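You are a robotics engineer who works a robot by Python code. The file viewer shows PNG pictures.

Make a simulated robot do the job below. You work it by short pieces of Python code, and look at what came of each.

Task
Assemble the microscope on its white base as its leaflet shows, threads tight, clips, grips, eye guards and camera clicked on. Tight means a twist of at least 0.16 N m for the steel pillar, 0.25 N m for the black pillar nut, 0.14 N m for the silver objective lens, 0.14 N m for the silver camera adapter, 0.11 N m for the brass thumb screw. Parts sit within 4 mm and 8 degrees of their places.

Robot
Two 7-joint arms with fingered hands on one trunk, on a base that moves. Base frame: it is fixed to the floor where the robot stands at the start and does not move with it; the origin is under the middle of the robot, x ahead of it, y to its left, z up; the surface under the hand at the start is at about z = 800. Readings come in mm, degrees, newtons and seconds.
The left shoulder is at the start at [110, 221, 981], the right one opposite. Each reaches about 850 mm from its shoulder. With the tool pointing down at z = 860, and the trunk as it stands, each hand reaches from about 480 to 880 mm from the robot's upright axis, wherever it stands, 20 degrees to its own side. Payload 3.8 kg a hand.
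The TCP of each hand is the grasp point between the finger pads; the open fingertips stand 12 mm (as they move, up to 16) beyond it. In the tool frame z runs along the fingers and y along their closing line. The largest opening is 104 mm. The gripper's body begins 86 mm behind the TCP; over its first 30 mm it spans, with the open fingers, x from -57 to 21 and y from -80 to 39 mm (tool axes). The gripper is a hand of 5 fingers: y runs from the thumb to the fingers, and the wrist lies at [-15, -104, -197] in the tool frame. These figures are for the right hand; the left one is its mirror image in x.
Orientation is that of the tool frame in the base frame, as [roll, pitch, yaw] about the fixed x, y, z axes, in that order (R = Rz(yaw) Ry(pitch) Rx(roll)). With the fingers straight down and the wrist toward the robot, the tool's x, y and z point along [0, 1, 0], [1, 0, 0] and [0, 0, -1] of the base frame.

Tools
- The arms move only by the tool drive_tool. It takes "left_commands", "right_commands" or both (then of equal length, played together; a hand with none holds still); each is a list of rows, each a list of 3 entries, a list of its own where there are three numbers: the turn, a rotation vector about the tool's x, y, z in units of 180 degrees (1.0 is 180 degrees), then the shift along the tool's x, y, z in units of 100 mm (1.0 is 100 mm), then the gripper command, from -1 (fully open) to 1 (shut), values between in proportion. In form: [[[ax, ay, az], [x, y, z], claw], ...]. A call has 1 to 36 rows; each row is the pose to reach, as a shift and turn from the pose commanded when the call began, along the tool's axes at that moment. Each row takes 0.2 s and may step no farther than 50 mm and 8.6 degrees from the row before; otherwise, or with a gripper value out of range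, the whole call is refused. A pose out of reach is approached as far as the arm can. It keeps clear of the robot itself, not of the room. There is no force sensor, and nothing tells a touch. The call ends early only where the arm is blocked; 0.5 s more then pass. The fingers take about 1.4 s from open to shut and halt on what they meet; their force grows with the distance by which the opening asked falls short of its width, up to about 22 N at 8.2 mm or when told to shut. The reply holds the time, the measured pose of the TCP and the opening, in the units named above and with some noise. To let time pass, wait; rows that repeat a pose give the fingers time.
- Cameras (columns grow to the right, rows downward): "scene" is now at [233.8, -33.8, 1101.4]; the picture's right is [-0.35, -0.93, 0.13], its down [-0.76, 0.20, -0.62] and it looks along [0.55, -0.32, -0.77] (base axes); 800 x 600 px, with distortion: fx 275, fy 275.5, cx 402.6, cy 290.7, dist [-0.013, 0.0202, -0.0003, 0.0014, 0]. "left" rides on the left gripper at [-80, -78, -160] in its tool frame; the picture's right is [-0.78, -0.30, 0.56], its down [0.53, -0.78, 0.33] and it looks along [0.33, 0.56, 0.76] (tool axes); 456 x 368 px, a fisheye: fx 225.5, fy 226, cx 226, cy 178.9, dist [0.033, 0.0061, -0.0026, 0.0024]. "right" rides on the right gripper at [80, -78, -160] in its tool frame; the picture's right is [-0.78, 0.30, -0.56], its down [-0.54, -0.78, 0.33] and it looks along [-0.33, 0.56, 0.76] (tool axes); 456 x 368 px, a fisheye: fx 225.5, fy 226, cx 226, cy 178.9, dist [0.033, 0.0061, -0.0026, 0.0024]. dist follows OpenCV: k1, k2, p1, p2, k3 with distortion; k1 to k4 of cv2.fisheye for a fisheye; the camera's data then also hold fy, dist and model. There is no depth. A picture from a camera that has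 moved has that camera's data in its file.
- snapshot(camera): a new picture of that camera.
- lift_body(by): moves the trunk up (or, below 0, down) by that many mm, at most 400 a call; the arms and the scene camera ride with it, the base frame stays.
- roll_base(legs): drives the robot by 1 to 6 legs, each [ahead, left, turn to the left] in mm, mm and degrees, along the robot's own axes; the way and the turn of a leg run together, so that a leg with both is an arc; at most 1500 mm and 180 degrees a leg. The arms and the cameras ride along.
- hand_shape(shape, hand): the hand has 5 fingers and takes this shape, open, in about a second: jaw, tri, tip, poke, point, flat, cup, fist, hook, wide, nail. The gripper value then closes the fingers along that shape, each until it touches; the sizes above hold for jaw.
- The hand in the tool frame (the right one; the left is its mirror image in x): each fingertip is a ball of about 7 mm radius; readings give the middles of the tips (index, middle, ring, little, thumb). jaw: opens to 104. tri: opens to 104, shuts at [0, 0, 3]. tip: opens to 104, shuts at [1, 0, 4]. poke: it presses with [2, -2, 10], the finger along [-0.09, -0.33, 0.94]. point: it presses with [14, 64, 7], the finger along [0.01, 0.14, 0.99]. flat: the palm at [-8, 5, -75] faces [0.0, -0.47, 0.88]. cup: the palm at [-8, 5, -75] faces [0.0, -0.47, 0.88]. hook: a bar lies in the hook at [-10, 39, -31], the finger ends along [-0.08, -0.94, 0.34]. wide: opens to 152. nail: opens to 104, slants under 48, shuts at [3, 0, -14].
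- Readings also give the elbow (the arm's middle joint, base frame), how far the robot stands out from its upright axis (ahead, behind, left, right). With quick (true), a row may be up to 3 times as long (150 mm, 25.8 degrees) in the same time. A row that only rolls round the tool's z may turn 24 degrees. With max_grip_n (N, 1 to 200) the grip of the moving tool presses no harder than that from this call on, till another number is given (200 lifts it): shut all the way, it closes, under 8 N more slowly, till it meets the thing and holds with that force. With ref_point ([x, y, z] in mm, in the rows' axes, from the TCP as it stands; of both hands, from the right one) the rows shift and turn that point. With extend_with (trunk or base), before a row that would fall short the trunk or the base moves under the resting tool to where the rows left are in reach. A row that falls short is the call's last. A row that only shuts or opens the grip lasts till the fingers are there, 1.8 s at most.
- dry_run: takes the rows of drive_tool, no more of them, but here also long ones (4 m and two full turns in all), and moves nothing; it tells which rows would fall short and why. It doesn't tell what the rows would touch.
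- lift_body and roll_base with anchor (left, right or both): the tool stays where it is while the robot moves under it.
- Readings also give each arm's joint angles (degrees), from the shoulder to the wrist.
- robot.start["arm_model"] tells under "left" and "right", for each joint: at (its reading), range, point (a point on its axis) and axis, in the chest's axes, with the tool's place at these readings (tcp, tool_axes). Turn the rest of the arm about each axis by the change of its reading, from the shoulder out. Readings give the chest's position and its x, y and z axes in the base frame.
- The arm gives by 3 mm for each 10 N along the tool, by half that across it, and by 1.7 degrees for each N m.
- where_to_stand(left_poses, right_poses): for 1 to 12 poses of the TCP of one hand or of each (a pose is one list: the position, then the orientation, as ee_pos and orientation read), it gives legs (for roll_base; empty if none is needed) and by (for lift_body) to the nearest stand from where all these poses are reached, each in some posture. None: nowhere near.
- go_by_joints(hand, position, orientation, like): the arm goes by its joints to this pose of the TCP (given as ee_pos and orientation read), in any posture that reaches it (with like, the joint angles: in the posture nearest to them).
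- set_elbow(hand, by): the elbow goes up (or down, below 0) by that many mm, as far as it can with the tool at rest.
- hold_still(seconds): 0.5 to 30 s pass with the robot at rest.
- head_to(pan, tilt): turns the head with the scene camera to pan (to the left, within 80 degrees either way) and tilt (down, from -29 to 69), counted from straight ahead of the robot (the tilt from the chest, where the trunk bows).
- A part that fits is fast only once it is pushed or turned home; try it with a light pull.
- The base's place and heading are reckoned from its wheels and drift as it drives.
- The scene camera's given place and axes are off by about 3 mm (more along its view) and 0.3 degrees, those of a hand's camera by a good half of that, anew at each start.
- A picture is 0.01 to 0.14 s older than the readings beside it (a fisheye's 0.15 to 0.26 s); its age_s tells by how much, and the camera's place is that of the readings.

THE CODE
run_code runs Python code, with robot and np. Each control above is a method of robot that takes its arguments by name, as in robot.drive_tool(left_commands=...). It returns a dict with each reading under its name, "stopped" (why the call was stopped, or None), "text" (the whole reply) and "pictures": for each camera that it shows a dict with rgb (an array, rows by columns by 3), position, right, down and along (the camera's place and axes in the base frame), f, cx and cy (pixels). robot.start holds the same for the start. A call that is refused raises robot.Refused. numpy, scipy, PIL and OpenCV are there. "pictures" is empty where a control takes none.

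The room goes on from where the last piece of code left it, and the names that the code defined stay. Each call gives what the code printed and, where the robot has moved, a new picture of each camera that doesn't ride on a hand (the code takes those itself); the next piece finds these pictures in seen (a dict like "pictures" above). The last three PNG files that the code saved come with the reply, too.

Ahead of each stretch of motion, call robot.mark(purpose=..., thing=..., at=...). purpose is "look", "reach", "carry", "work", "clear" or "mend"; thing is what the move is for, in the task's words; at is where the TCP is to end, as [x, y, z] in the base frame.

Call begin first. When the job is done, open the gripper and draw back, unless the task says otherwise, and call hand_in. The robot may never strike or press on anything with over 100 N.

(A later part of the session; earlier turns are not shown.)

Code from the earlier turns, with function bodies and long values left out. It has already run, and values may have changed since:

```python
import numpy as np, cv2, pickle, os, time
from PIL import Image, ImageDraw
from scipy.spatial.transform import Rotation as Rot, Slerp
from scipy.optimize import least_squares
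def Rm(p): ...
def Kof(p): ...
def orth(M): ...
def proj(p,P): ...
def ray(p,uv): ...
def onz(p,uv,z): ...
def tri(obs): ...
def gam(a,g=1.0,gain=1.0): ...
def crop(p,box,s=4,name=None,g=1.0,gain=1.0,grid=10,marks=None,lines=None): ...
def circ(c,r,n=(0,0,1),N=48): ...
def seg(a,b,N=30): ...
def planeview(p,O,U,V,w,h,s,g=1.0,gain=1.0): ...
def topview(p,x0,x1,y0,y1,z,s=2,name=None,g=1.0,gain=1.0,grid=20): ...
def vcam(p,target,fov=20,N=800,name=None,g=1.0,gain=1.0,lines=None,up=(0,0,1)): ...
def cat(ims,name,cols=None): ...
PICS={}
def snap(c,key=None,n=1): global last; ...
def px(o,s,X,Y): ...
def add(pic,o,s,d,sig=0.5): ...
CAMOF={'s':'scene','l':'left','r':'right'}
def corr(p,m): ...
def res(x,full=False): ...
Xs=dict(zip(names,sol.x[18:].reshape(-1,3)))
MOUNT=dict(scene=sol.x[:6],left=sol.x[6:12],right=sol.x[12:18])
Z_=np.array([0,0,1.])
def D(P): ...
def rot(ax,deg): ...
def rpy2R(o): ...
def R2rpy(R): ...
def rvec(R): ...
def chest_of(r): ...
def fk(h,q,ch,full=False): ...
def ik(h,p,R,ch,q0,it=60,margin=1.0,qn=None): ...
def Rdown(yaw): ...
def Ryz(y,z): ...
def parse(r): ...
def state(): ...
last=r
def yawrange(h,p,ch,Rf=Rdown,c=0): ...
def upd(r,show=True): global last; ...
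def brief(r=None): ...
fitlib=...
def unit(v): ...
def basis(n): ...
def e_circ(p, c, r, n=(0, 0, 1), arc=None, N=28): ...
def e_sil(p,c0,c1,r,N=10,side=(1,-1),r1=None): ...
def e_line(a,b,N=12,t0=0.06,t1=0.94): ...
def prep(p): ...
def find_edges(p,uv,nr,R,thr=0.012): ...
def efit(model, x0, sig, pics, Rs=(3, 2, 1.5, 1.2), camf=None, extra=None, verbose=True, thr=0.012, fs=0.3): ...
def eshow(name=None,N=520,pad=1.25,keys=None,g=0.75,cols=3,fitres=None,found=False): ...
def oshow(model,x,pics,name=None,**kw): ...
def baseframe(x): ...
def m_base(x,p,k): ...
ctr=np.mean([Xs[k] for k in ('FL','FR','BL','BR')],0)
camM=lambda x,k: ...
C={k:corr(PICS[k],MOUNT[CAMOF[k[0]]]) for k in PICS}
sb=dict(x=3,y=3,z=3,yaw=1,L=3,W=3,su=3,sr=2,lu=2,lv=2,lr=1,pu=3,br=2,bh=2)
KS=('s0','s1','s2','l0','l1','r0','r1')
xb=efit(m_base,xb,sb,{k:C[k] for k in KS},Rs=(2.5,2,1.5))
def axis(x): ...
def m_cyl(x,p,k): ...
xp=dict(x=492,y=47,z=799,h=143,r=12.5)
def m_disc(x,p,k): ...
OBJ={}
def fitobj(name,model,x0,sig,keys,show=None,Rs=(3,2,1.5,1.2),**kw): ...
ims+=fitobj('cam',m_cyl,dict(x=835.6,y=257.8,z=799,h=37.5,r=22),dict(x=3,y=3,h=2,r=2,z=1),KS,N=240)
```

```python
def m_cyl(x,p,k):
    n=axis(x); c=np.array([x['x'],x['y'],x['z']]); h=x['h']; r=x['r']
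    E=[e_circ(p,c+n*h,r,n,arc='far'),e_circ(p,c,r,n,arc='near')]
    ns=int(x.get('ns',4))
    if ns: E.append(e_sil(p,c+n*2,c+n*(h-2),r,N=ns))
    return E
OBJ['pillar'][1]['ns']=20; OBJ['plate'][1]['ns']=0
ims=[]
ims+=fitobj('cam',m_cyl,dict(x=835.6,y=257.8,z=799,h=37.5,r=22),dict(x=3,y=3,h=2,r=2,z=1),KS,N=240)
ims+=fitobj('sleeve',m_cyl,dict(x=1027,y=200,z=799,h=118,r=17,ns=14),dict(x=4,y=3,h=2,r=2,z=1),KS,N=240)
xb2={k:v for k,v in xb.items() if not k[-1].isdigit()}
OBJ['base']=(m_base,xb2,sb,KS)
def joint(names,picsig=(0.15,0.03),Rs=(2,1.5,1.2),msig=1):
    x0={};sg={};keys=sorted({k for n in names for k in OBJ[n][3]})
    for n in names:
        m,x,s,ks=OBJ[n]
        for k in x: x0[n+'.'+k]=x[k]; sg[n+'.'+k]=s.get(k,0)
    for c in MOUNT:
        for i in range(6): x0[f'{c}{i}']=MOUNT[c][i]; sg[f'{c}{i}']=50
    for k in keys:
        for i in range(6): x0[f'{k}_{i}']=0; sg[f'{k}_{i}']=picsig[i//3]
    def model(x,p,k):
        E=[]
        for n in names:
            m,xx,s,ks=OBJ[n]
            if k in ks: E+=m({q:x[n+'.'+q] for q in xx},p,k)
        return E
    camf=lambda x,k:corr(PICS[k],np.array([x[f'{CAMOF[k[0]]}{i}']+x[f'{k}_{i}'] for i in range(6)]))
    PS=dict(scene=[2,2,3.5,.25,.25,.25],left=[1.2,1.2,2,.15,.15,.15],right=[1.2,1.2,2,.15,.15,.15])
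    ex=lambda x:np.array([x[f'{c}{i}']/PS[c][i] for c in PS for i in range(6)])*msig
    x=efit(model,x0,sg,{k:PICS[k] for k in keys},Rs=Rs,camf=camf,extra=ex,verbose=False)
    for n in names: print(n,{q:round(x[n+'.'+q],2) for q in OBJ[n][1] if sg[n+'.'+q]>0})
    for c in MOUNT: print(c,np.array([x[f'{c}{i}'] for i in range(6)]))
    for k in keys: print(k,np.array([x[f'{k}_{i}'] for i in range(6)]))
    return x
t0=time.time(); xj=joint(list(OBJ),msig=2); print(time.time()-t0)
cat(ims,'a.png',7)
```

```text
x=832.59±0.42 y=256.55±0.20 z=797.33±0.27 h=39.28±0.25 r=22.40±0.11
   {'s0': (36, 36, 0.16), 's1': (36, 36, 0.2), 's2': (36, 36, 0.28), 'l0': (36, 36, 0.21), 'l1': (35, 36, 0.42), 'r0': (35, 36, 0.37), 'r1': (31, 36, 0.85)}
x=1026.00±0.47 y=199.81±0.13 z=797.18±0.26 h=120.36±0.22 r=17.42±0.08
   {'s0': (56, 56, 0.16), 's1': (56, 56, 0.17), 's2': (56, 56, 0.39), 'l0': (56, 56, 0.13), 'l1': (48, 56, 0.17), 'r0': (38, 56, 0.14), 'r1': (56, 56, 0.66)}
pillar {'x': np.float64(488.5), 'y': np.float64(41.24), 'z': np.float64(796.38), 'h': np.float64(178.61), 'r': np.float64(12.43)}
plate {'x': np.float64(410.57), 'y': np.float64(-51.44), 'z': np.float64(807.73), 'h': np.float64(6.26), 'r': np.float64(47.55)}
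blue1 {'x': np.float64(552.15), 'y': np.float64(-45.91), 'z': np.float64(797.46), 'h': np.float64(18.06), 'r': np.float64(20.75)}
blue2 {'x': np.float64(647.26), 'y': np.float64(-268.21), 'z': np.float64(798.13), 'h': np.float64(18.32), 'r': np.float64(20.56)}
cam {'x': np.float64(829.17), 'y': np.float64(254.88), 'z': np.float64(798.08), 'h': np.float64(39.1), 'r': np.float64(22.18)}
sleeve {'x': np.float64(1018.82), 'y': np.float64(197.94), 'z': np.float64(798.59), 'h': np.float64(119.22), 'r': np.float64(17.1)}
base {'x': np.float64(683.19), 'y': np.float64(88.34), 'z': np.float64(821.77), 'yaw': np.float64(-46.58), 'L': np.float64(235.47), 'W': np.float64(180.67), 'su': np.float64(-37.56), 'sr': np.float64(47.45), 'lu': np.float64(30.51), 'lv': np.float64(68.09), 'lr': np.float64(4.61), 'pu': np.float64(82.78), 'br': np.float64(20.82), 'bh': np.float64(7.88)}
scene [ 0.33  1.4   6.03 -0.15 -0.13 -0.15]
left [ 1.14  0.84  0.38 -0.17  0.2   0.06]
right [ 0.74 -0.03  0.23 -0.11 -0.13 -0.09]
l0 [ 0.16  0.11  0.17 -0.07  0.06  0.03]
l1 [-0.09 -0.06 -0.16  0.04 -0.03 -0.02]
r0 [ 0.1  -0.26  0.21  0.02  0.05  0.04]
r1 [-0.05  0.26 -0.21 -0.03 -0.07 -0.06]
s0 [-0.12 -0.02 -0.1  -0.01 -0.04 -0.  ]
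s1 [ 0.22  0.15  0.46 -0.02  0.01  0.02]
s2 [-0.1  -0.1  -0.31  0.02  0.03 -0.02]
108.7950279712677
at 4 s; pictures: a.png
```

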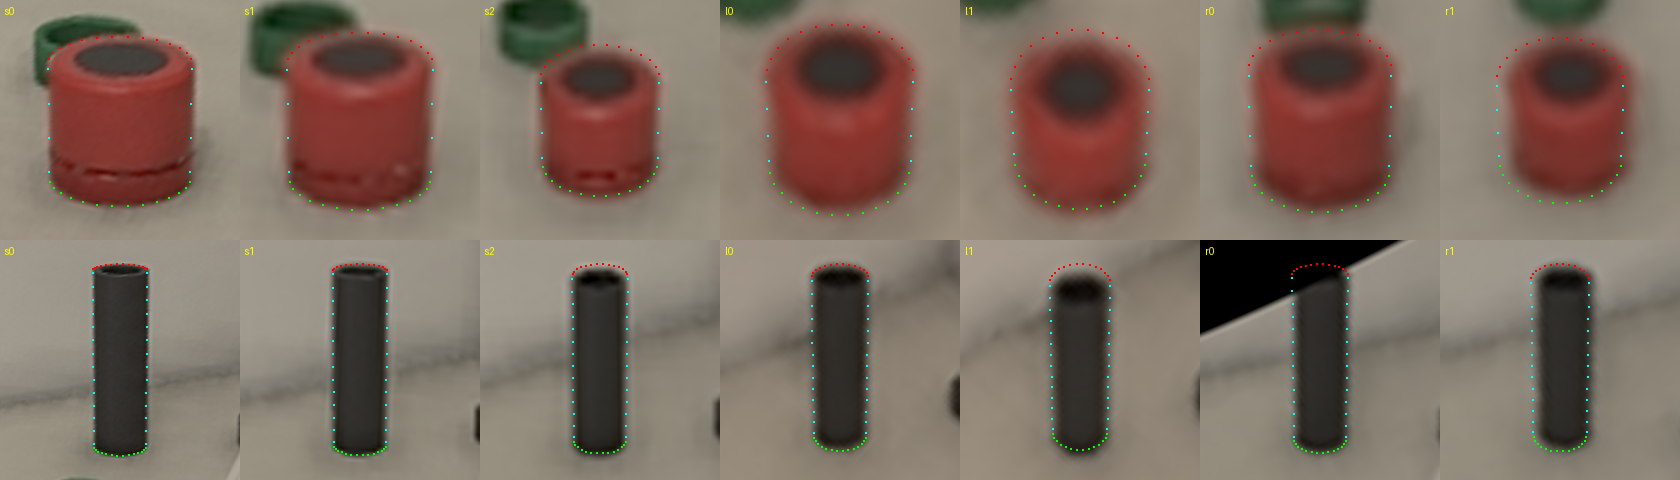

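```python
for c in MOUNT: MOUNT[c]=np.array([xj[f'{c}{i}'] for i in range(6)])
for n in OBJ:
    for q in OBJ[n][1]: OBJ[n][1][q]=float(xj[n+'.'+q])
C={k:corr(PICS[k],MOUNT[CAMOF[k[0]]]+np.array([xj[f'{k}_{i}'] for i in range(6)])) for k in KS}
XB=OBJ['base'][1]
def MF(u,v,w=0): return baseframe(XB)(u+XB['su'],v,w)
ch0=chest_of(last); rp=np.array(last['robot x, y, heading'])
def chest_at(x,y,psi,ch=None,rp0=None):
    ch=ch or chest_of(last); rp0=np.array(last['robot x, y, heading']) if rp0 is None else rp0
    Q=rot(Z_,psi-rp0[2]); return Q@(ch[0]-np.r_[rp0[:2],0])+np.array([x,y,0]),Q@ch[1]
def yr(h,p,ch,c):
    o=yawrange(h,p,ch,c=c); return None if o is None else (o[0][0],o[1][0])
for st in [(100,80,0),(130,120,0),(130,120,-20),(170,150,0),(170,150,-20),(190,190,-25)]:
    ch=chest_at(*st); print(st,D([st[0],st[1],0])[:2])
    for nm,p in dict(pillar=[488,41,962],stud=MF(120.3,0,170),plate=[410,-51,810],stage=MF(0,0,4),lamp=[468,-153,870],lampL=MF(68,68,50),clipL=MF(61,28,10),clip=[549,-205,820]).items():
        print('   ',nm,yr('right',p,ch,15),yr('left',p,ch,-30))
```

```text
(100, 80, 0) [ 10.58 127.62]
    pillar (-120, 255) (-255, 110)
    stud (-80, 95) (-85, 50)
    plate None (-265, 65)
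    stage (-85, 125) (-140, 115)
    lamp None (-150, 10)
    lampL (-50, 80) (-85, 65)
    clipL (-65, 95) (-100, 75)
    clip (-120, 210) (-95, -20)
(130, 120, 0) [  2.13 176.91]
    pillar None (-260, 95)
    stud (-105, 115) (-95, 45)
    plate None (-205, 35)
    stage (-125, 155) (-155, 120)
    lamp None (-140, -10)
    lampL (-75, 100) (-100, 70)
    clipL (-95, 115) (-110, 75)
    clip (-120, 210) None
(130, 120, -20) [  2.13 176.91]
    pillar (-125, 240) (-30, 100)
    stud (-55, 70) (-140, 95)
    plate (-85, 255) (-290, 45)
    stage (-55, 105) (-235, 95)
    lamp (-110, 225) (-205, 50)
    lampL (-20, 55) (-150, 120)
    clipL (-40, 75) (-170, 135)
    clip (-135, 195) (-140, 20)
(170, 150, 0) [  7.82 226.58]
    pillar None (-265, 75)
    stud (-135, 150) (-110, 45)
    plate None (-190, 10)
    stage (-105, 225) (-190, 115)
    lamp None None
    lampL (-105, 125) (-115, 75)
    clipL (-130, 150) (-125, 80)
    clip (-125, 210) None
(170, 150, -20) [  7.82 226.58]
    pillar (-135, 245) (-35, 95)
    stud (-85, 95) (-160, 100)
    plate None (-295, 40)
    stage (-85, 130) (-245, 85)
    lamp (0, 225) (-190, 20)
    lampL (-50, 80) (-205, 130)
    clipL (-65, 95) (-225, 105)
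    clip (-135, 195) (-140, 0)
(190, 190, -25) [ -7.5 268.6]
    pillar None (-295, 85)
    stud (-90, 95) (-175, 100)
    plate None (-295, 40)
    stage (-95, 135) (-255, 75)
    lamp (-120, 215) (-185, 10)
    lampL (-55, 85) (-225, 115)
    clipL (-75, 100) (-235, 95)
    clip (-145, 190) (-140, -5)
at 4 s; pictures: none, as the robot has not moved
```

```python
def roll_to(x,y,psi,**kw):
    x0,y0,p0=last['robot x, y, heading']; d=rot(Z_,-p0)@np.array([x-x0,y-y0,0]); dp=psi-p0
    t=np.radians(dp)
    if abs(t)>1e-6:
        V=np.array([[np.sin(t),-(1-np.cos(t))],[1-np.cos(t),np.sin(t)]])/t; u=np.linalg.solve(V,d[:2])
    else: u=d[:2]
    return upd(robot.roll_base(legs=[[float(u[0]),float(u[1]),float(dp)]],**kw))
robot.mark(purpose='reach',thing='steel pillar',at=[488,41,962])
roll_to(150,135,-8)
upd(robot.head_to(pan=-8,tilt=42))
upd(robot.hand_shape(shape='tri',hand='right')); brief()
```

```text
t 8.4
left_ee_pos [653.2, 305.5, 1265.4]
left_orientation [-179.9, 0.1, 82.3]
left_finger_gap 103.6
left_shape jaw
left_fingertips [[-5.8, 57.6, 2.0], [10.7, 59.1, 4.3], [28.0, 59.7, 0.5], [42.6, 57.1, -19.1], [0.2, -59.2, 1.3]]
left_joint angles [107.0, 48.8, -45.7, 100.6, 75.4, -114.9, 41.7]
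left_elbow [462.7, 529.8, 1212.3]
right_ee_pos [545.5, -46.9, 1237.3]
right_orientation [179.9, 0.1, 82.1]
right_finger_gap 101.8
right_shape tri
right_fingertips [[8.5, 57.4, 2.7], [-9.2, 58.9, 4.2], [-25.1, -7.5, -52.2], [-36.6, -9.8, -55.3], [-0.7, -58.8, 2.2]]
right_joint angles [112.8, 42.6, -54.0, 114.2, 83.0, -115.3, 64.7]
right_elbow [363.9, -294.0, 1234.2]
trunk travel left (down, up) [-234.0, 222.0]
robot x, y, heading [158.7, 141.1, -7.8]
stands out [546.0, 368.0, 507.0, 477.0]
chest position [163.3, 138.0, 1161.6]
chest axes [[0.9823, -0.1344, -0.1304], [0.1356, 0.9908, 0.0], [0.1292, -0.0176, 0.9915]]
head pan, tilt [-8.0, 42.0]
at 8 s; pictures: scene
```

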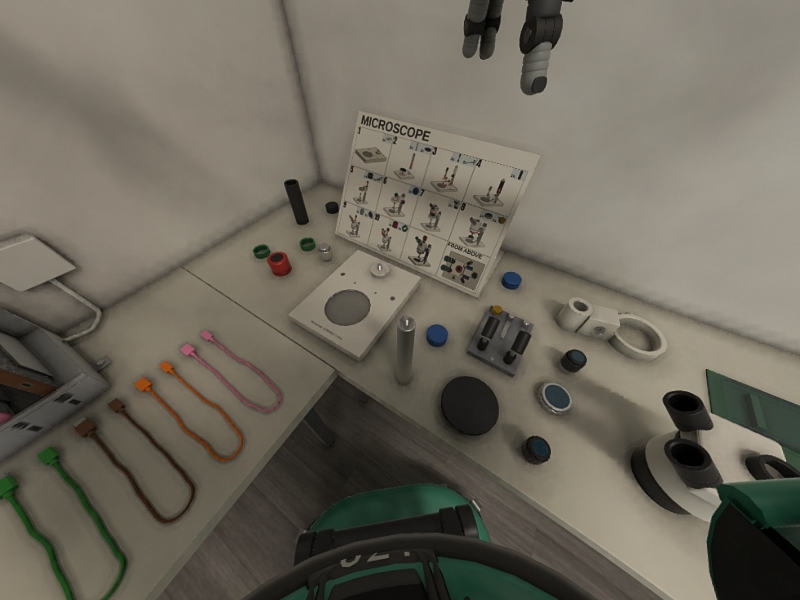

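```python
DR=dict(dx=0.,dy=0.,dz=0.,dpsi=0.); DC=np.array([600.,0,0])
def o2w(P,R=None,d=None):
    d=d or DR; Q=rot(Z_,d['dpsi']); P2=(np.asarray(P,float)-DC)@Q.T+DC+np.array([d['dx'],d['dy'],d['dz']])
    return P2 if R is None else (P2,Q@R)
def w2o(P,R=None,d=None):
    d=d or DR; Q=rot(Z_,d['dpsi']); P2=(np.asarray(P,float)-DC-np.array([d['dx'],d['dy'],d['dz']]))@Q+DC
    return P2 if R is None else (P2,Q.T@R)
def wcam(k,d=None,m=None):
    p=PICS[k]; prep(p); q=corr(p,MOUNT[CAMOF[k[0]]] if m is None else m)
    P,R=o2w(q['position'],np.array([q['right'],q['down'],q['along']]).T,d or p.get('dr')); q['position']=P; q['right'],q['down'],q['along']=R.T
    return q
CNT=[2]
def look(cams='slr',n=4):
    CNT[0]+=1; ks=[]
    for c in cams:
        k=f'{c}{CNT[0]}'; p=snap(CAMOF[c],k,n=n); p['dr']=dict(DR); p['read']={q:v for q,v in last.items() if q not in ('pictures','text')}; C[k]=wcam(k); ks.append(k)
    return ks
def m_world(names):
    def model(x,p,k):
        E=[]
        for n in names: E+=OBJ[n][0](OBJ[n][1],p,k)
        return E
    return model
def localize(keys,names,Rs=(5,3,2,1.2),sig=(5,1,0.0),apply=True):
    x=efit(m_world(names),dict(DR),dict(dx=sig[0],dy=sig[0],dpsi=sig[1],dz=sig[2]),{k:PICS[k] for k in keys},Rs=Rs,camf=lambda x,k:wcam(k,x))
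    if apply:
        DR.update({k:float(v) for k,v in x.items()})
        for k in keys: PICS[k]['dr']=dict(DR); C[k]=wcam(k)
    return x
ks=look(); print(ks)
ALL=['base','pillar','plate','blue1','blue2','cam','sleeve']
for k in ks: localize([k],ALL,apply=False,sig=(5,1,2))
localize(ks,ALL)
eshow('a.png',N=800,pad=0.9,cols=2,keys=ks[:2])
cat([crop(C[k],(0,0,456,368),s=2,grid=50) for k in ks[1:]],'b.png')
```

```text
['s3', 'l3', 'r3']
dx=-0.64±0.11 dy=-0.89±0.06 dz=-0.19±0.14 dpsi=-0.03±0.01
   {'s3': (387, 402, 0.1)}
dx=2.52±0.11 dy=-0.65±0.12 dz=-1.13±0.30 dpsi=0.14±0.03
   {'l3': (292, 402, 0.14)}
dx=0.22±0.09 dy=-0.34±0.08 dz=-1.01±0.21 dpsi=0.03±0.02
   {'r3': (397, 402, 0.12)}
dx=-0.24±0.05 dy=-0.65±0.04 dpsi=0.01±0.01
   {'s3': (389, 402, 0.16), 'l3': (285, 402, 0.47), 'r3': (399, 402, 0.17)}
at 8 s; pictures: a.png, b.png
```

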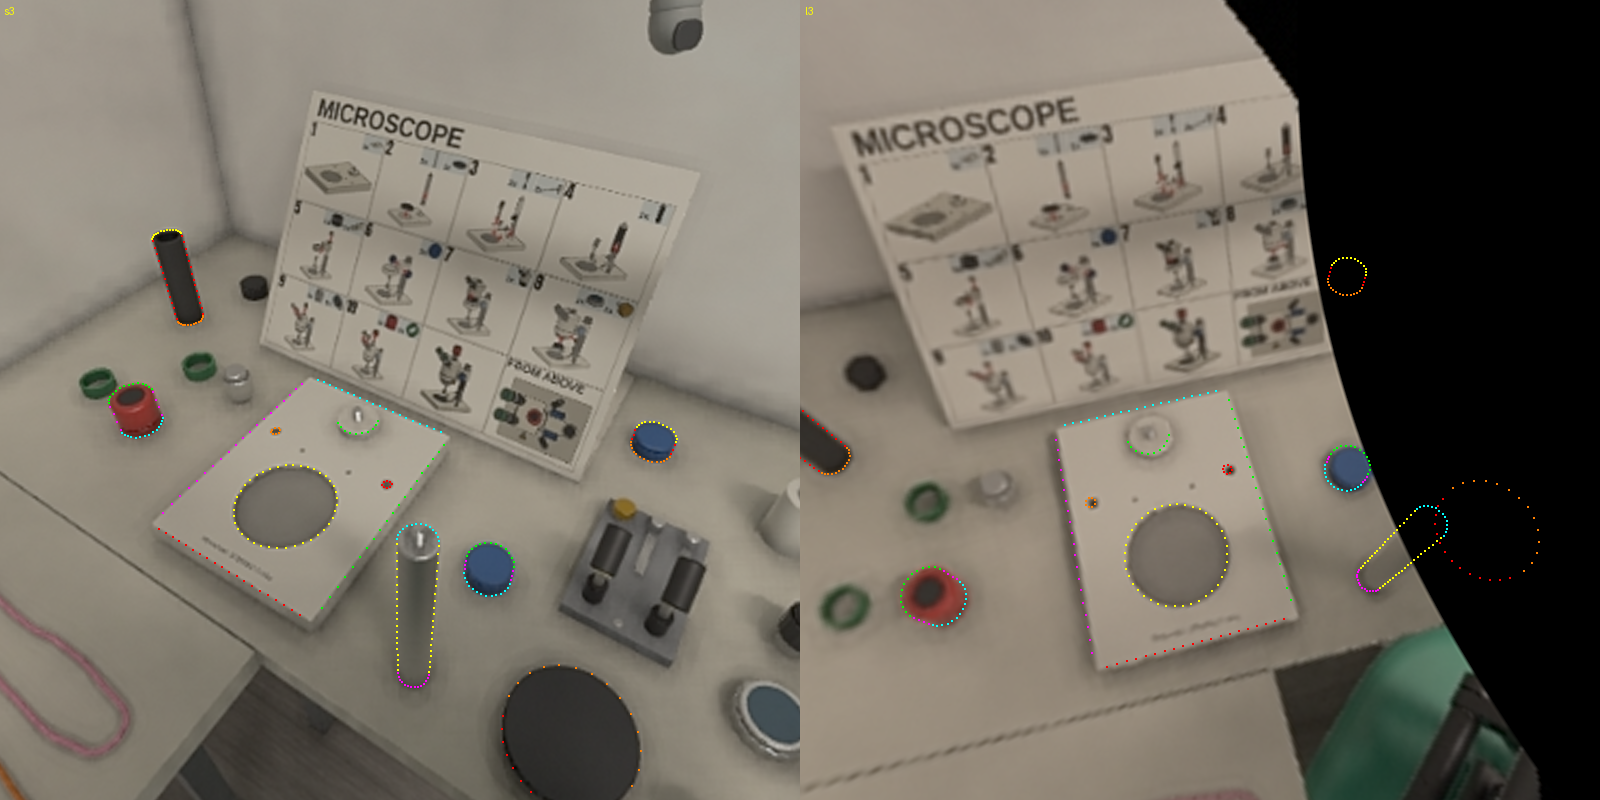

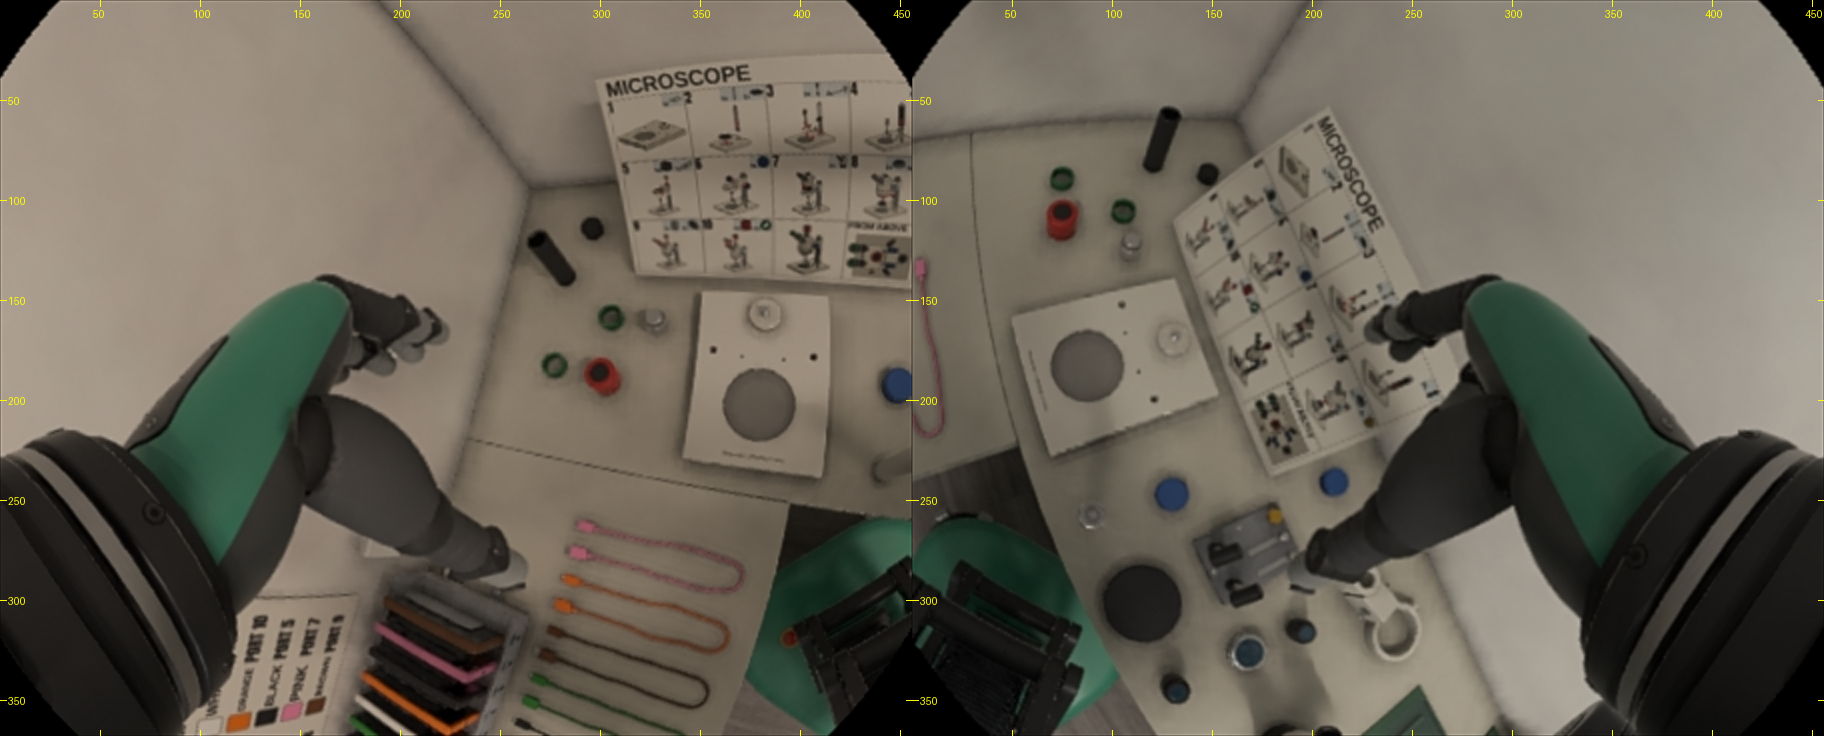

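```python
motion = r'''
HANDS=('left','right')
def meas(h,r=None):
    r=r or last; return o2w(np.array(r[h+'_ee_pos'],float),rpy2R(r[h+'_orientation']))
CMD={}; GRIP=globals().get('GRIP',{'left':-1.,'right':-1.})
def sync(hs=HANDS):
    for h in hs: CMD[h]=meas(h)
def g_of(gap): return float(np.clip(1-gap/52.,-1,1))
def W(p=None,R=None,gap=None,v=220,w=40,g=None,hold=0): return dict(p=None if p is None else np.array(p,float),R=R,g=g if g is not None else (None if gap is None else g_of(gap)),v=v,w=w,hold=hold)
def path(h,wps,start=None,g0=None,smooth=0.5):
    # returns list of (p,R,g), one for each row of 0.2 s; corners are rounded over `smooth` seconds
    p,R=start or CMD[h]; g=GRIP[h] if g0 is None else g0
    T=[0];Ps=[p];Rs=[R];Gs=[g]
    for w in wps:
        p2=p if w['p'] is None else w['p']; R2=R if w['R'] is None else w['R']; g2=g if w['g'] is None else w['g']
        dt=max(np.linalg.norm(p2-p)/w['v'],np.degrees(np.linalg.norm(rvec(R2@R.T)))/w['w'],abs(g2-g)*0.7,1e-3)
        T.append(T[-1]+dt);Ps.append(p2);Rs.append(R2);Gs.append(g2)
        if w['hold']: T.append(T[-1]+w['hold']);Ps.append(p2);Rs.append(R2);Gs.append(g2)
        p,R,g=p2,R2,g2
    T=np.array(T);Ps=np.array(Ps); sl=Slerp(T,Rot.from_matrix(np.array(Rs)))
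    tot=T[-1]+smooth; n=max(1,int(np.ceil(tot/0.2-1e-6))); out=[]
    for i in range(1,n+1):
        tt=np.clip(i*tot/n-np.linspace(0,smooth,9),0,T[-1])
        pp=np.array([np.interp(tt,T,Ps[:,k]).mean() for k in range(3)])
        out.append((pp,sl(tt).mean().as_matrix(),float(np.interp(tt,T,Gs).mean())))
    out[-1]=(p,R,g)
    return out
def torows(h,pl,start=None):
    p0,R0=start or CMD[h]
    return [[(rvec(R0.T@R)/np.pi).tolist(),(R0.T@(p-p0)/100).tolist(),float(np.clip(g,-1,1))] for p,R,g in pl]
def err(h):
    p,R=meas(h); return p-CMD[h][0],np.degrees(rvec(R@CMD[h][1].T))
def yaw_of(R): return np.degrees(np.arctan2(R[1,1],R[0,1]))
def st(h):
    p,R=meas(h); e=err(h)
    print(h[0],'t',last['t'],'p',p,'z',R[:,2].round(3).tolist(),'yaw %.1f'%yaw_of(R),'err',e[0],e[1],'gap',last[h+'_finger_gap'],'q',np.round(last[h+'_joint angles']).astype(int).tolist(),'elb',np.round(last[h+'_elbow']).astype(int).tolist())
def play(pls,quiet=False,**kw):
    n=max(len(v) for v in pls.values())
    pls={h:v+[v[-1]]*(n-len(v)) for h,v in pls.items()}
    nch=int(np.ceil(n/36)); cuts=np.linspace(0,n,nch+1).round().astype(int)
    for i0,i1 in zip(cuts[:-1],cuts[1:]):
        args={h+'_commands':torows(h,v[i0:i1]) for h,v in pls.items()}
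        r=upd(robot.drive_tool(**args,**kw))
        for h,v in pls.items(): CMD[h]=v[i1-1][:2]; GRIP[h]=v[i1-1][2]
        if r['stopped']:
            for h in pls: st(h)
            sync(list(pls)); return False
    if not quiet:
        for h in pls: st(h)
    return True
def go(smooth=0.5,quiet=False,max_grip_n=None,**hw):
    kw={} if max_grip_n is None else dict(max_grip_n=max_grip_n)
    return play({h:path(h,w,smooth=smooth) for h,w in hw.items()},quiet=quiet,**kw)
def dry(h,poses,pr=True):
    pl=[(np.array(q[0],float),q[1],GRIP[h]) for q in poses]
    if len(pl)>36: pl=[pl[i] for i in np.linspace(0,len(pl)-1,36).round().astype(int)]
    t=robot.dry_run(**{h+'_commands':torows(h,pl)})['text']; t='\n'.join(l for l in t.split('\n') if 'fingertips' not in l)
    if pr: print(h,'dry:',t)
    return t
def grip(h,gap=None,force=None,g=None,quiet=False):
    g=g if g is not None else (1. if gap is None else g_of(gap))
    return play({h:[(CMD[h][0],CMD[h][1],g)]},quiet=quiet,**({} if force is None else dict(max_grip_n=force)))
def tips(h): return np.array(last[h+'_fingertips'],float)
def circum(t3):
    a,b,c=t3[:,:2]; A=2*np.array([b-a,c-a]); ctr=np.linalg.solve(A,[b@b-a@a,c@c-a@a]); return ctr,np.linalg.norm(a-ctr)
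def mark(purpose,thing,at): robot.mark(purpose=purpose,thing=thing,at=[float(v) for v in w2o(at)])
def V3(*a): return np.array(a,float)
'''
exec(motion); sync()
PIL_=V3(OBJ['pillar'][1]['x'],OBJ['pillar'][1]['y'],975); STUD=MF(XB['pu']-XB['su'],0,8)
print(PIL_,STUD)
pre=[(PIL_+[0,0,60],Rdown(40)),(PIL_+[0,0,-18],Rdown(40)),(PIL_+[0,0,50],Rdown(40)),(STUD+[0,0,190],Rdown(60))]
dry('right',pre+[(STUD+[0,0,160],Rdown(y)) for y in range(60,181,10)])
dry('right',pre+[(STUD+[0,0,160],Rdown(y)) for y in range(60,-151,-10)])
dry('left',[(V3(808,272,910),Rdown(-60))])
```

```text
[488.5   41.24 975.  ] [740.09  28.21 829.77]
right dry: right hand would fall short: row 11, 12, 13, 14, 15, 16, 17 (row 11: the arm is stretched; short by 2.0 mm and 6.0 degrees; no clear posture reaches the last pose from here; it does with the base 200.0 mm ahead and 0.0 to the left; it does with the tool turned by [0.0, -30.0, 0.0] degrees about the base axes; with extend_with the robot looks for a place from which the rows are in reach)
right dry: right hand would fall short: row 22, 23, 24, 25, 26 (row 22: joint 2, 6 at its end (1 is at the shoulder); short by 1.0 mm and 3.0 degrees; no clear posture reaches the last pose from here; it does with the base 200.0 mm ahead and 0.0 to the left; it does with the tool turned by [15.0, -26.0, 0.0] degrees about the base axes; with extend_with the robot looks for a place from which the rows are in reach)
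left dry: every row is in reach
at 8 s; pictures: scene
```

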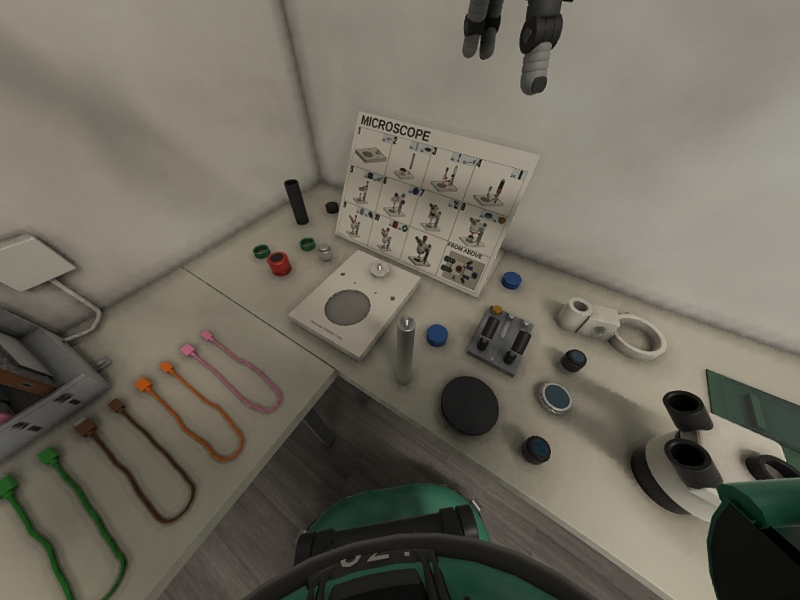

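```python
mark('reach','steel pillar',PIL_+[0,0,-15])
go(right=[W(PIL_+[0,0,110],Rdown(45),gap=52),W(PIL_+[0,0,32],v=150)],left=[W([790,275,1050],Rdown(-50)),W([808,272,915],Rdown(-60),v=180)])
print(tips('right'))
ks=look()
for k in ks: localize([k],ALL,apply=False,sig=(3,0.5,2),Rs=(3,2,1.2))
cat([crop(C[k],(0,0,456,368),s=2,grid=50,lines=[circ(PIL_,12.5),circ(STUD,20.8),circ(MF(0,0),47.5)]) for k in ks[1:]],'b.png')
```

```text
r t 12.3 p [ 488.35   41.42 1006.9 ] z [-0.004, -0.006, -1.0] yaw 45.2 err [-0.15  0.19 -0.1 ] [-0.35  0.21  0.21] gap 52.6 q [86, 58, -69, 142, 77, -70, 31] elb [314, -346, 1138]
l t 12.3 p [807.9  270.49 915.3 ] z [0.002, 0.001, -1.0] yaw -60.4 err [-0.1  -1.51  0.3 ] [ 0.05 -0.09 -0.39] gap 103.6 q [73, 44, -57, 71, 88, -67, -34] elb [471, 504, 1077]
[[  8.4  32.5   4.1]
 [ -8.4  33.1   3.8]
 [-24.3  -7.2 -56. ]
 [-35.9  -9.9 -62.3]
 [  0.2 -34.2   3.6]]
dx=-0.59±0.12 dy=-0.98±0.06 dz=-0.32±0.16 dpsi=-0.01±0.01
   {'s4': (352, 402, 0.11)}
dx=-0.96±0.08 dy=-1.41±0.10 dz=-1.42±0.11 dpsi=0.11±0.02
   {'l4': (227, 402, 0.18)}
dx=-0.38±0.10 dy=-0.97±0.05 dz=-1.57±0.15 dpsi=-0.12±0.01
   {'r4': (315, 402, 0.16)}
at 12 s; pictures: scene, b.png
```

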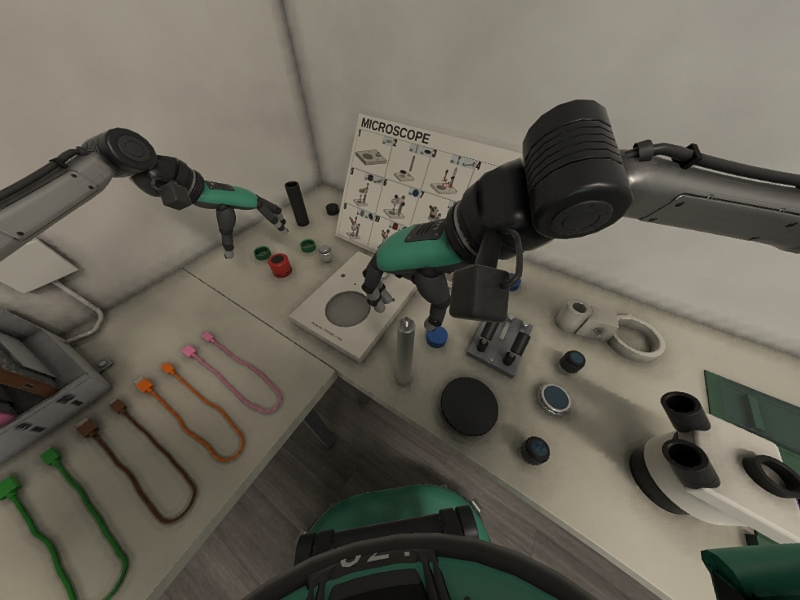

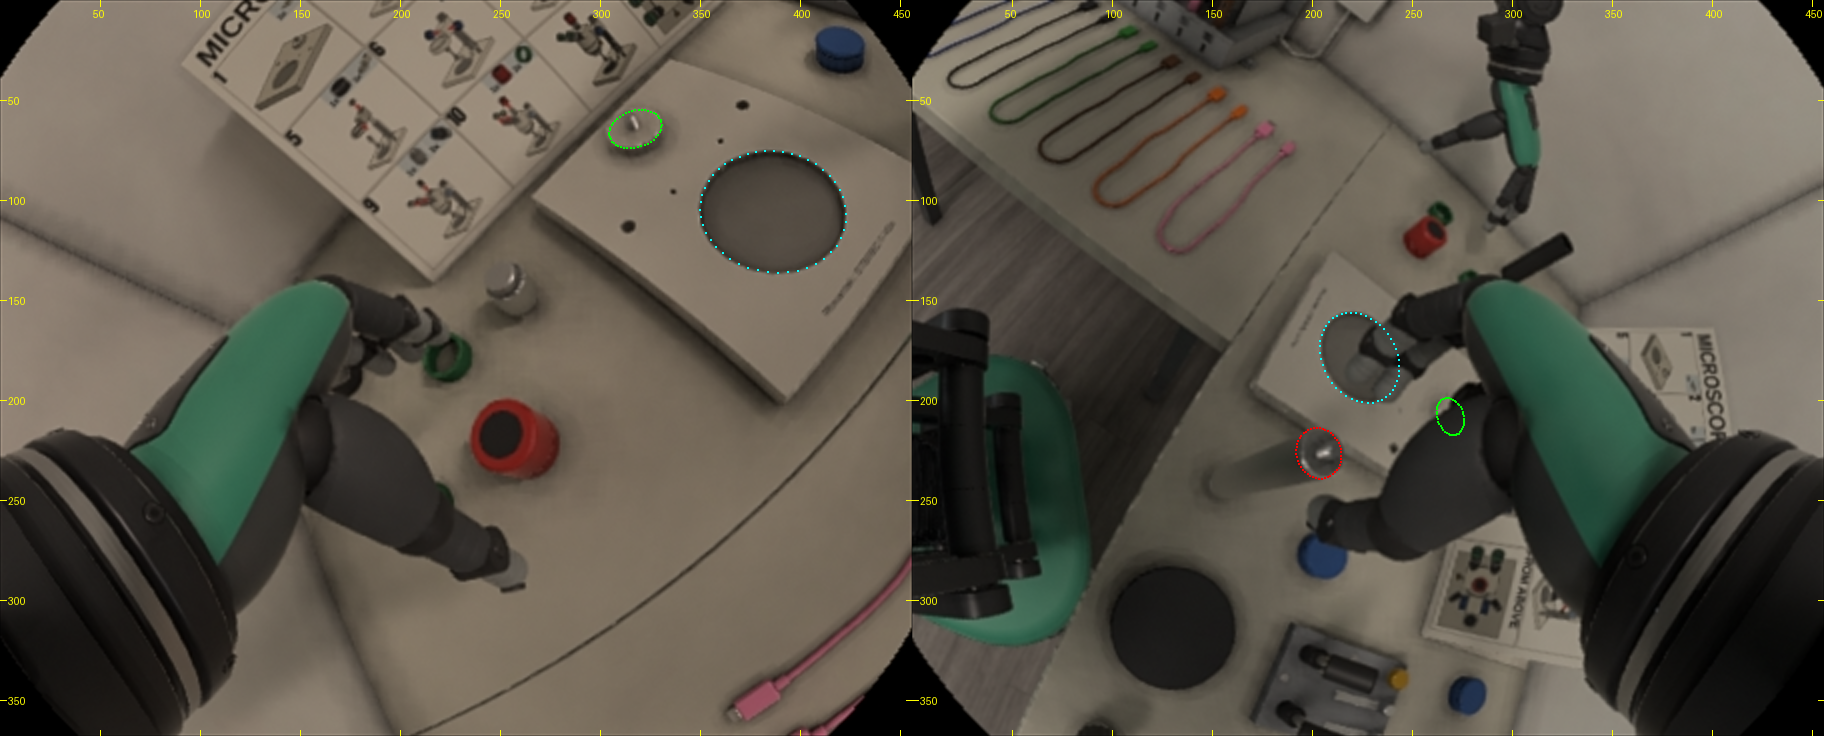

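```python
x=efit(m_cyl,OBJ['pillar'][1],dict(x=2,y=2,h=1),{k:C[k] for k in ('r4','s4','r3','s3')},Rs=(2,1.2))
ims=eshow(N=400)
a=vcam(C['l4'],STUD,16,400,g=0.7)['im']; b=vcam(C['r4'],PIL_,14,400,g=0.7)['im']; c=vcam(C['s0'],PIL_,9,400,g=0.7)['im']; d=vcam(C['s0'],STUD,7,400,g=0.7)['im']
e=vcam(C['s0'],[411,-51,808],22,400,g=0.5)['im']; f=vcam(C['s1'],[411,-51,808],22,400,g=0.5)['im']; g=vcam(C['r4'],[411,-51,808],22,400,g=0.5)['im']; h=vcam(C['l4'],MF(0,0),28,400,g=0.6)['im']
cat(ims+[a,b,c,d,e,f,g,h],'a.png',4)
dry('right',[(PIL_+[0,0,-15],Rdown(45))])
```

```text
x=487.87±0.13 y=41.49±0.06 h=179.19±0.28
   {'r4': (47, 68, 0.23), 's4': (61, 68, 0.17), 'r3': (46, 68, 0.1), 's3': (59, 68, 0.18)}
right dry: every row is in reach
at 12 s; pictures: scene, a.png
```

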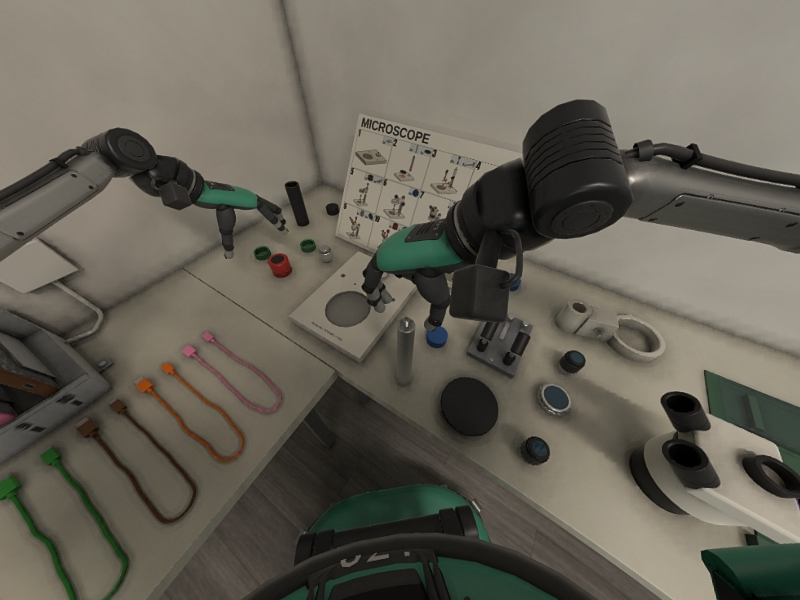

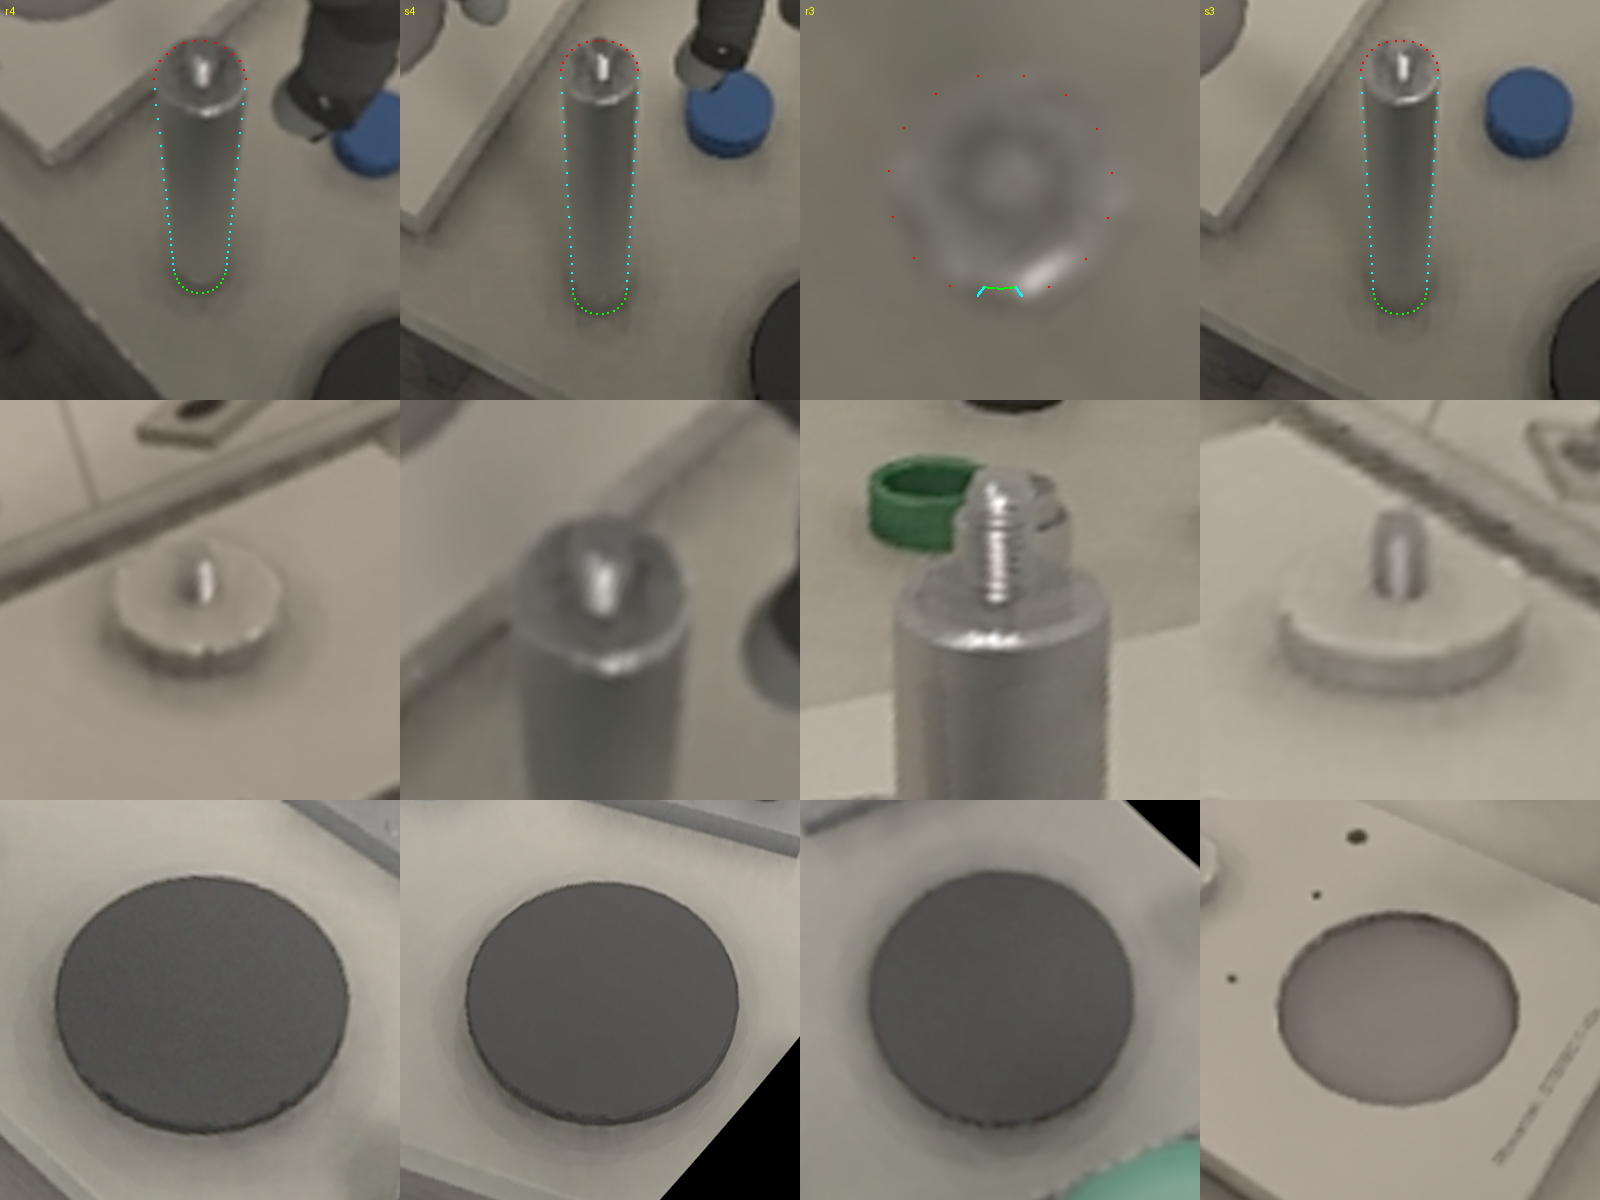

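```python
PIL_=V3(488.1,41.4,975)
go(right=[W(PIL_+[0,0,-15],gap=36,v=100)],smooth=0.4)
grip('right'); print(tips('right'), circum(tips('right')[[0,1,4]]))
G0=meas('right')
mark('carry','steel pillar',STUD+[0,0,160])
go(right=[W(PIL_+[0,0,45],v=100)]); print(tips('right'), circum(tips('right')[[0,1,4]]))
ks=look()
p,R=meas('right'); c0=p+R@G0[1].T@(V3(488.1,41.4,800)-G0[0])
x=efit(m_cyl,dict(x=c0[0],y=c0[1],z=c0[2],h=175,r=12.5,tx=0,ty=0,ns=20),dict(x=4,y=4,z=1,tx=2,ty=2),{k:C[k] for k in ks if k[0]!='l'},Rs=(3,2,1.2)); print(c0)
eshow('a.png',N=600)
```

```text
r t 13.6 p [488.15  41.22 960.5 ] z [-0.005, -0.005, -1.0] yaw 45.2 err [ 0.05 -0.18  0.5 ] [-0.28  0.28  0.21] gap 37.0 q [80, 60, -73, 142, 68, -66, 31] elb [305, -343, 1116]
r t 15.3 p [488.15  41.22 960.5 ] z [-0.002, -0.005, -1.0] yaw 45.2 err [ 0.05 -0.18  0.5 ] [-0.28  0.14  0.21] gap 17.5 q [80, 60, -73, 142, 68, -66, 31] elb [305, -343, 1116]
[[  9.1  14.9   4.1]
 [ -9.1  15.1   3.2]
 [-25.2  -7.9 -60.6]
 [-36.2  -7.9 -65.9]
 [ -0.2 -17.1   1.9]] (array([-0.16,  0.24]), np.float64(17.340459863700755))
r t 16.9 p [ 488.55   39.92 1020.9 ] z [-0.002, -0.007, -1.0] yaw 45.2 err [ 0.45 -1.48  0.9 ] [-0.42  0.14  0.21] gap 16.4 q [86, 58, -66, 141, 79, -72, 31] elb [318, -341, 1136]
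[[  9.1  14.9   4.1]
 [ -7.9  14.    3.9]
 [-25.3  -4.4 -65.8]
 [-37.1  -4.6 -69.8]
 [ -0.2 -17.1   1.9]] (array([ 1.38, -0.21]), np.float64(16.96674752452789))
x=486.81±0.20 y=40.56±0.10 z=858.94±0.46 tx=1.22±0.12 ty=0.70±0.06
   {'s5': (65, 68, 0.27), 'r5': (58, 68, 0.16)}
[488.5  39.7 860.4]
at 17 s; pictures: scene, a.png
```

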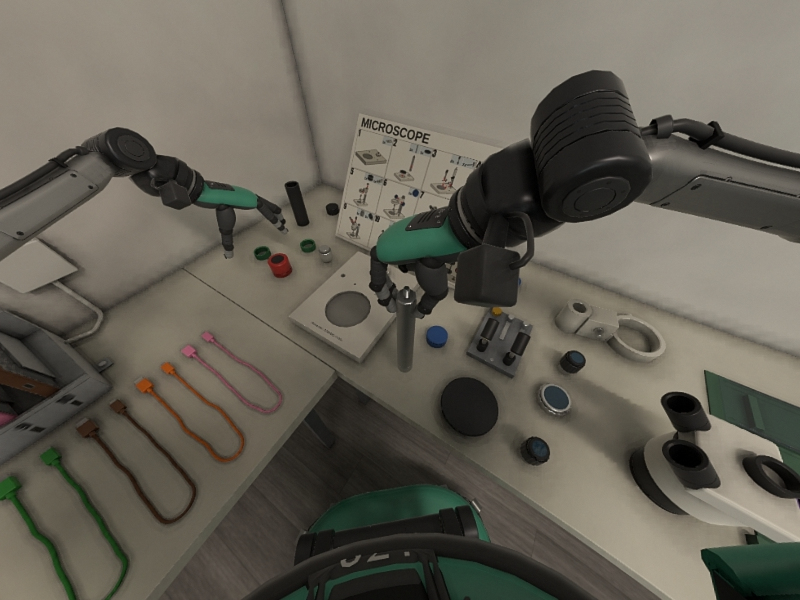

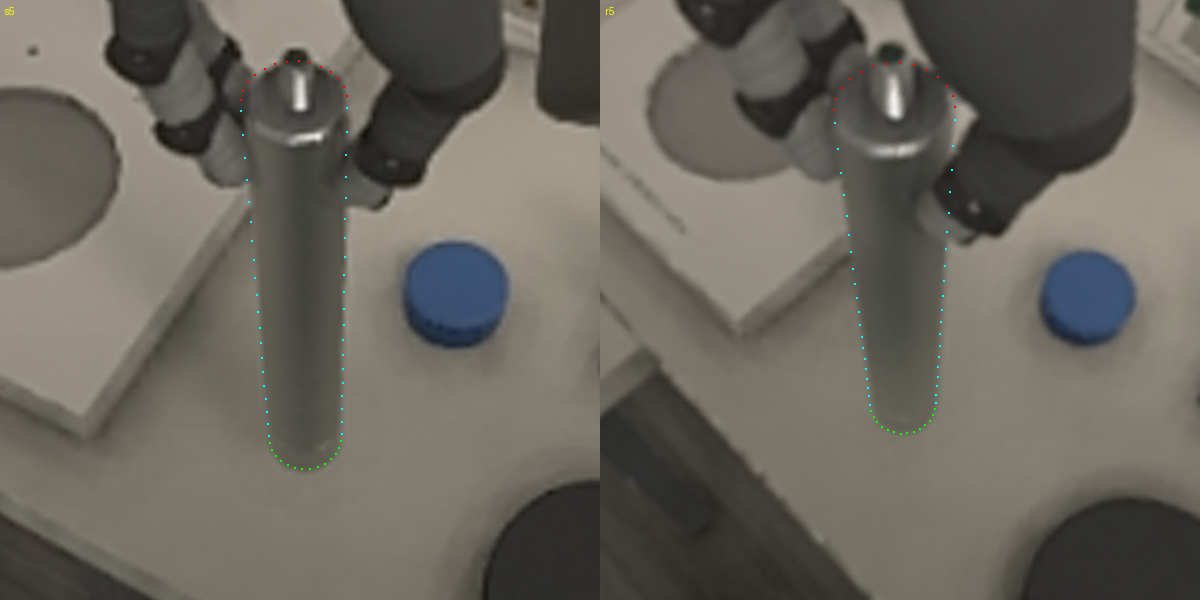

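```python
HOLD={}
def sethold(h,c,n):
    p,R=meas(h); HOLD[h]=(R.T@(np.array(c)-p),R.T@unit(n)); print('hold',HOLD[h][0],HOLD[h][1].round(4).tolist())
def align(a,b):
    a=unit(a);b=unit(b); v=np.cross(a,b); s=np.linalg.norm(v)
    return np.eye(3) if s<1e-9 else rot(v,np.degrees(np.arctan2(s,a@b)))
def pose_for(h,c,n,R):
    # TCP pose that puts the held part's reference point at c with its axis along n, nearest to orientation R
    ct,nt=HOLD[h]; R2=align(R@nt,n)@R; return np.array(c,float)-R2@ct,R2
def held(h):
    p,R=meas(h); return p+R@HOLD[h][0],R@HOLD[h][1]
sethold('right',[x['x'],x['y'],x['z']],axis(x))
p1,R1=pose_for('right',STUD+[0,0,28],Z_,Rdown(98))
go(right=[W(p1+[-40,0,14],R1,v=170),W(p1,v=100)],smooth=0.7)
ks=look()
def relfit(keys,names=('base',),Rs=(2.5,1.5,1.2),ps=(0.7,0.12),show=False):
    # correct each picture's pose a little so that known parts fit
    for k in keys:
        c0=wcam(k); x0={f'm{i}':0. for i in range(6)}; sg={f'm{i}':ps[i//3] for i in range(6)}
        cf=lambda x,kk:corr(c0,np.array([x[f'm{i}'] for i in range(6)]))
        x=efit(m_world(names),x0,sg,{k:PICS[k]},Rs=Rs,camf=cf,verbose=False); C[k]=cf(x,k)
        M=efit.last[4][k]; 
        ref=MF(60,0,30); sh=proj(C[k],ref)-proj(c0,ref)
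        print(k,np.array(list(x.values())),'n',int((M[2]>0).sum()),'shift px',sh)
relfit(ks)
def tilt(n): return dict(tx=np.degrees(np.arctan2(n[0],n[2])),ty=np.degrees(np.arctan2(n[1],n[2])))
c0,n0=held('right'); print(c0,tilt(n0))
x=efit(m_cyl,dict(x=c0[0],y=c0[1],z=c0[2],h=175,r=12.5,ns=24,**tilt(n0)),dict(x=4,y=4,z=2,tx=2,ty=2),{k:C[k] for k in ks},Rs=(3,2,1.2))
ims=eshow(N=520)
ims+=[vcam(C[k],STUD+[0,0,15],np.degrees(90/np.linalg.norm(C[k]['position']-STUD)),520,g=0.7,lines=[circ(STUD,20.8),circ([x['x'],x['y'],x['z']],12.5),circ(STUD+[0,0,14],4,N=12)])['im'] for k in ks]
cat(ims,'a.png',3)
```

```text
hold [  2.25   0.36 161.95] [-0.01, 0.0167, -0.9998]
r t 20.2 p [ 740.66   26.58 1017.9 ] z [0.008, 0.017, -1.0] yaw 98.0 err [-0.49  1.31 -1.81] [-0.05 -0.04  0.02] gap 16.5 q [94, 12, -65, 43, 106, -93, -73] elb [458, -164, 1151]
s6 [ 0.41  0.17 -0.51 -0.02  0.02  0.01] n 146 shift px [-0.27 -0.14]
l6 [ 0.45 -0.08  0.32  0.    0.14 -0.03] n 129 shift px [-0.63  0.03]
r6 [-0.72  1.03  0.69 -0.13 -0.11 -0.04] n 143 shift px [ 0.72 -1.18]
[739.7   29.38 855.96] {'tx': np.float64(-0.036930104865431274), 'ty': np.float64(0.05213335803411411)}
x=743.23±0.11 y=27.69±0.17 z=856.64±0.23 tx=-0.52±0.07 ty=-0.16±0.10
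   {'s6': (72, 76, 0.31), 'l6': (34, 76, 0.19), 'r6': (63, 76, 0.22)}
at 20 s; pictures: scene, a.png
```

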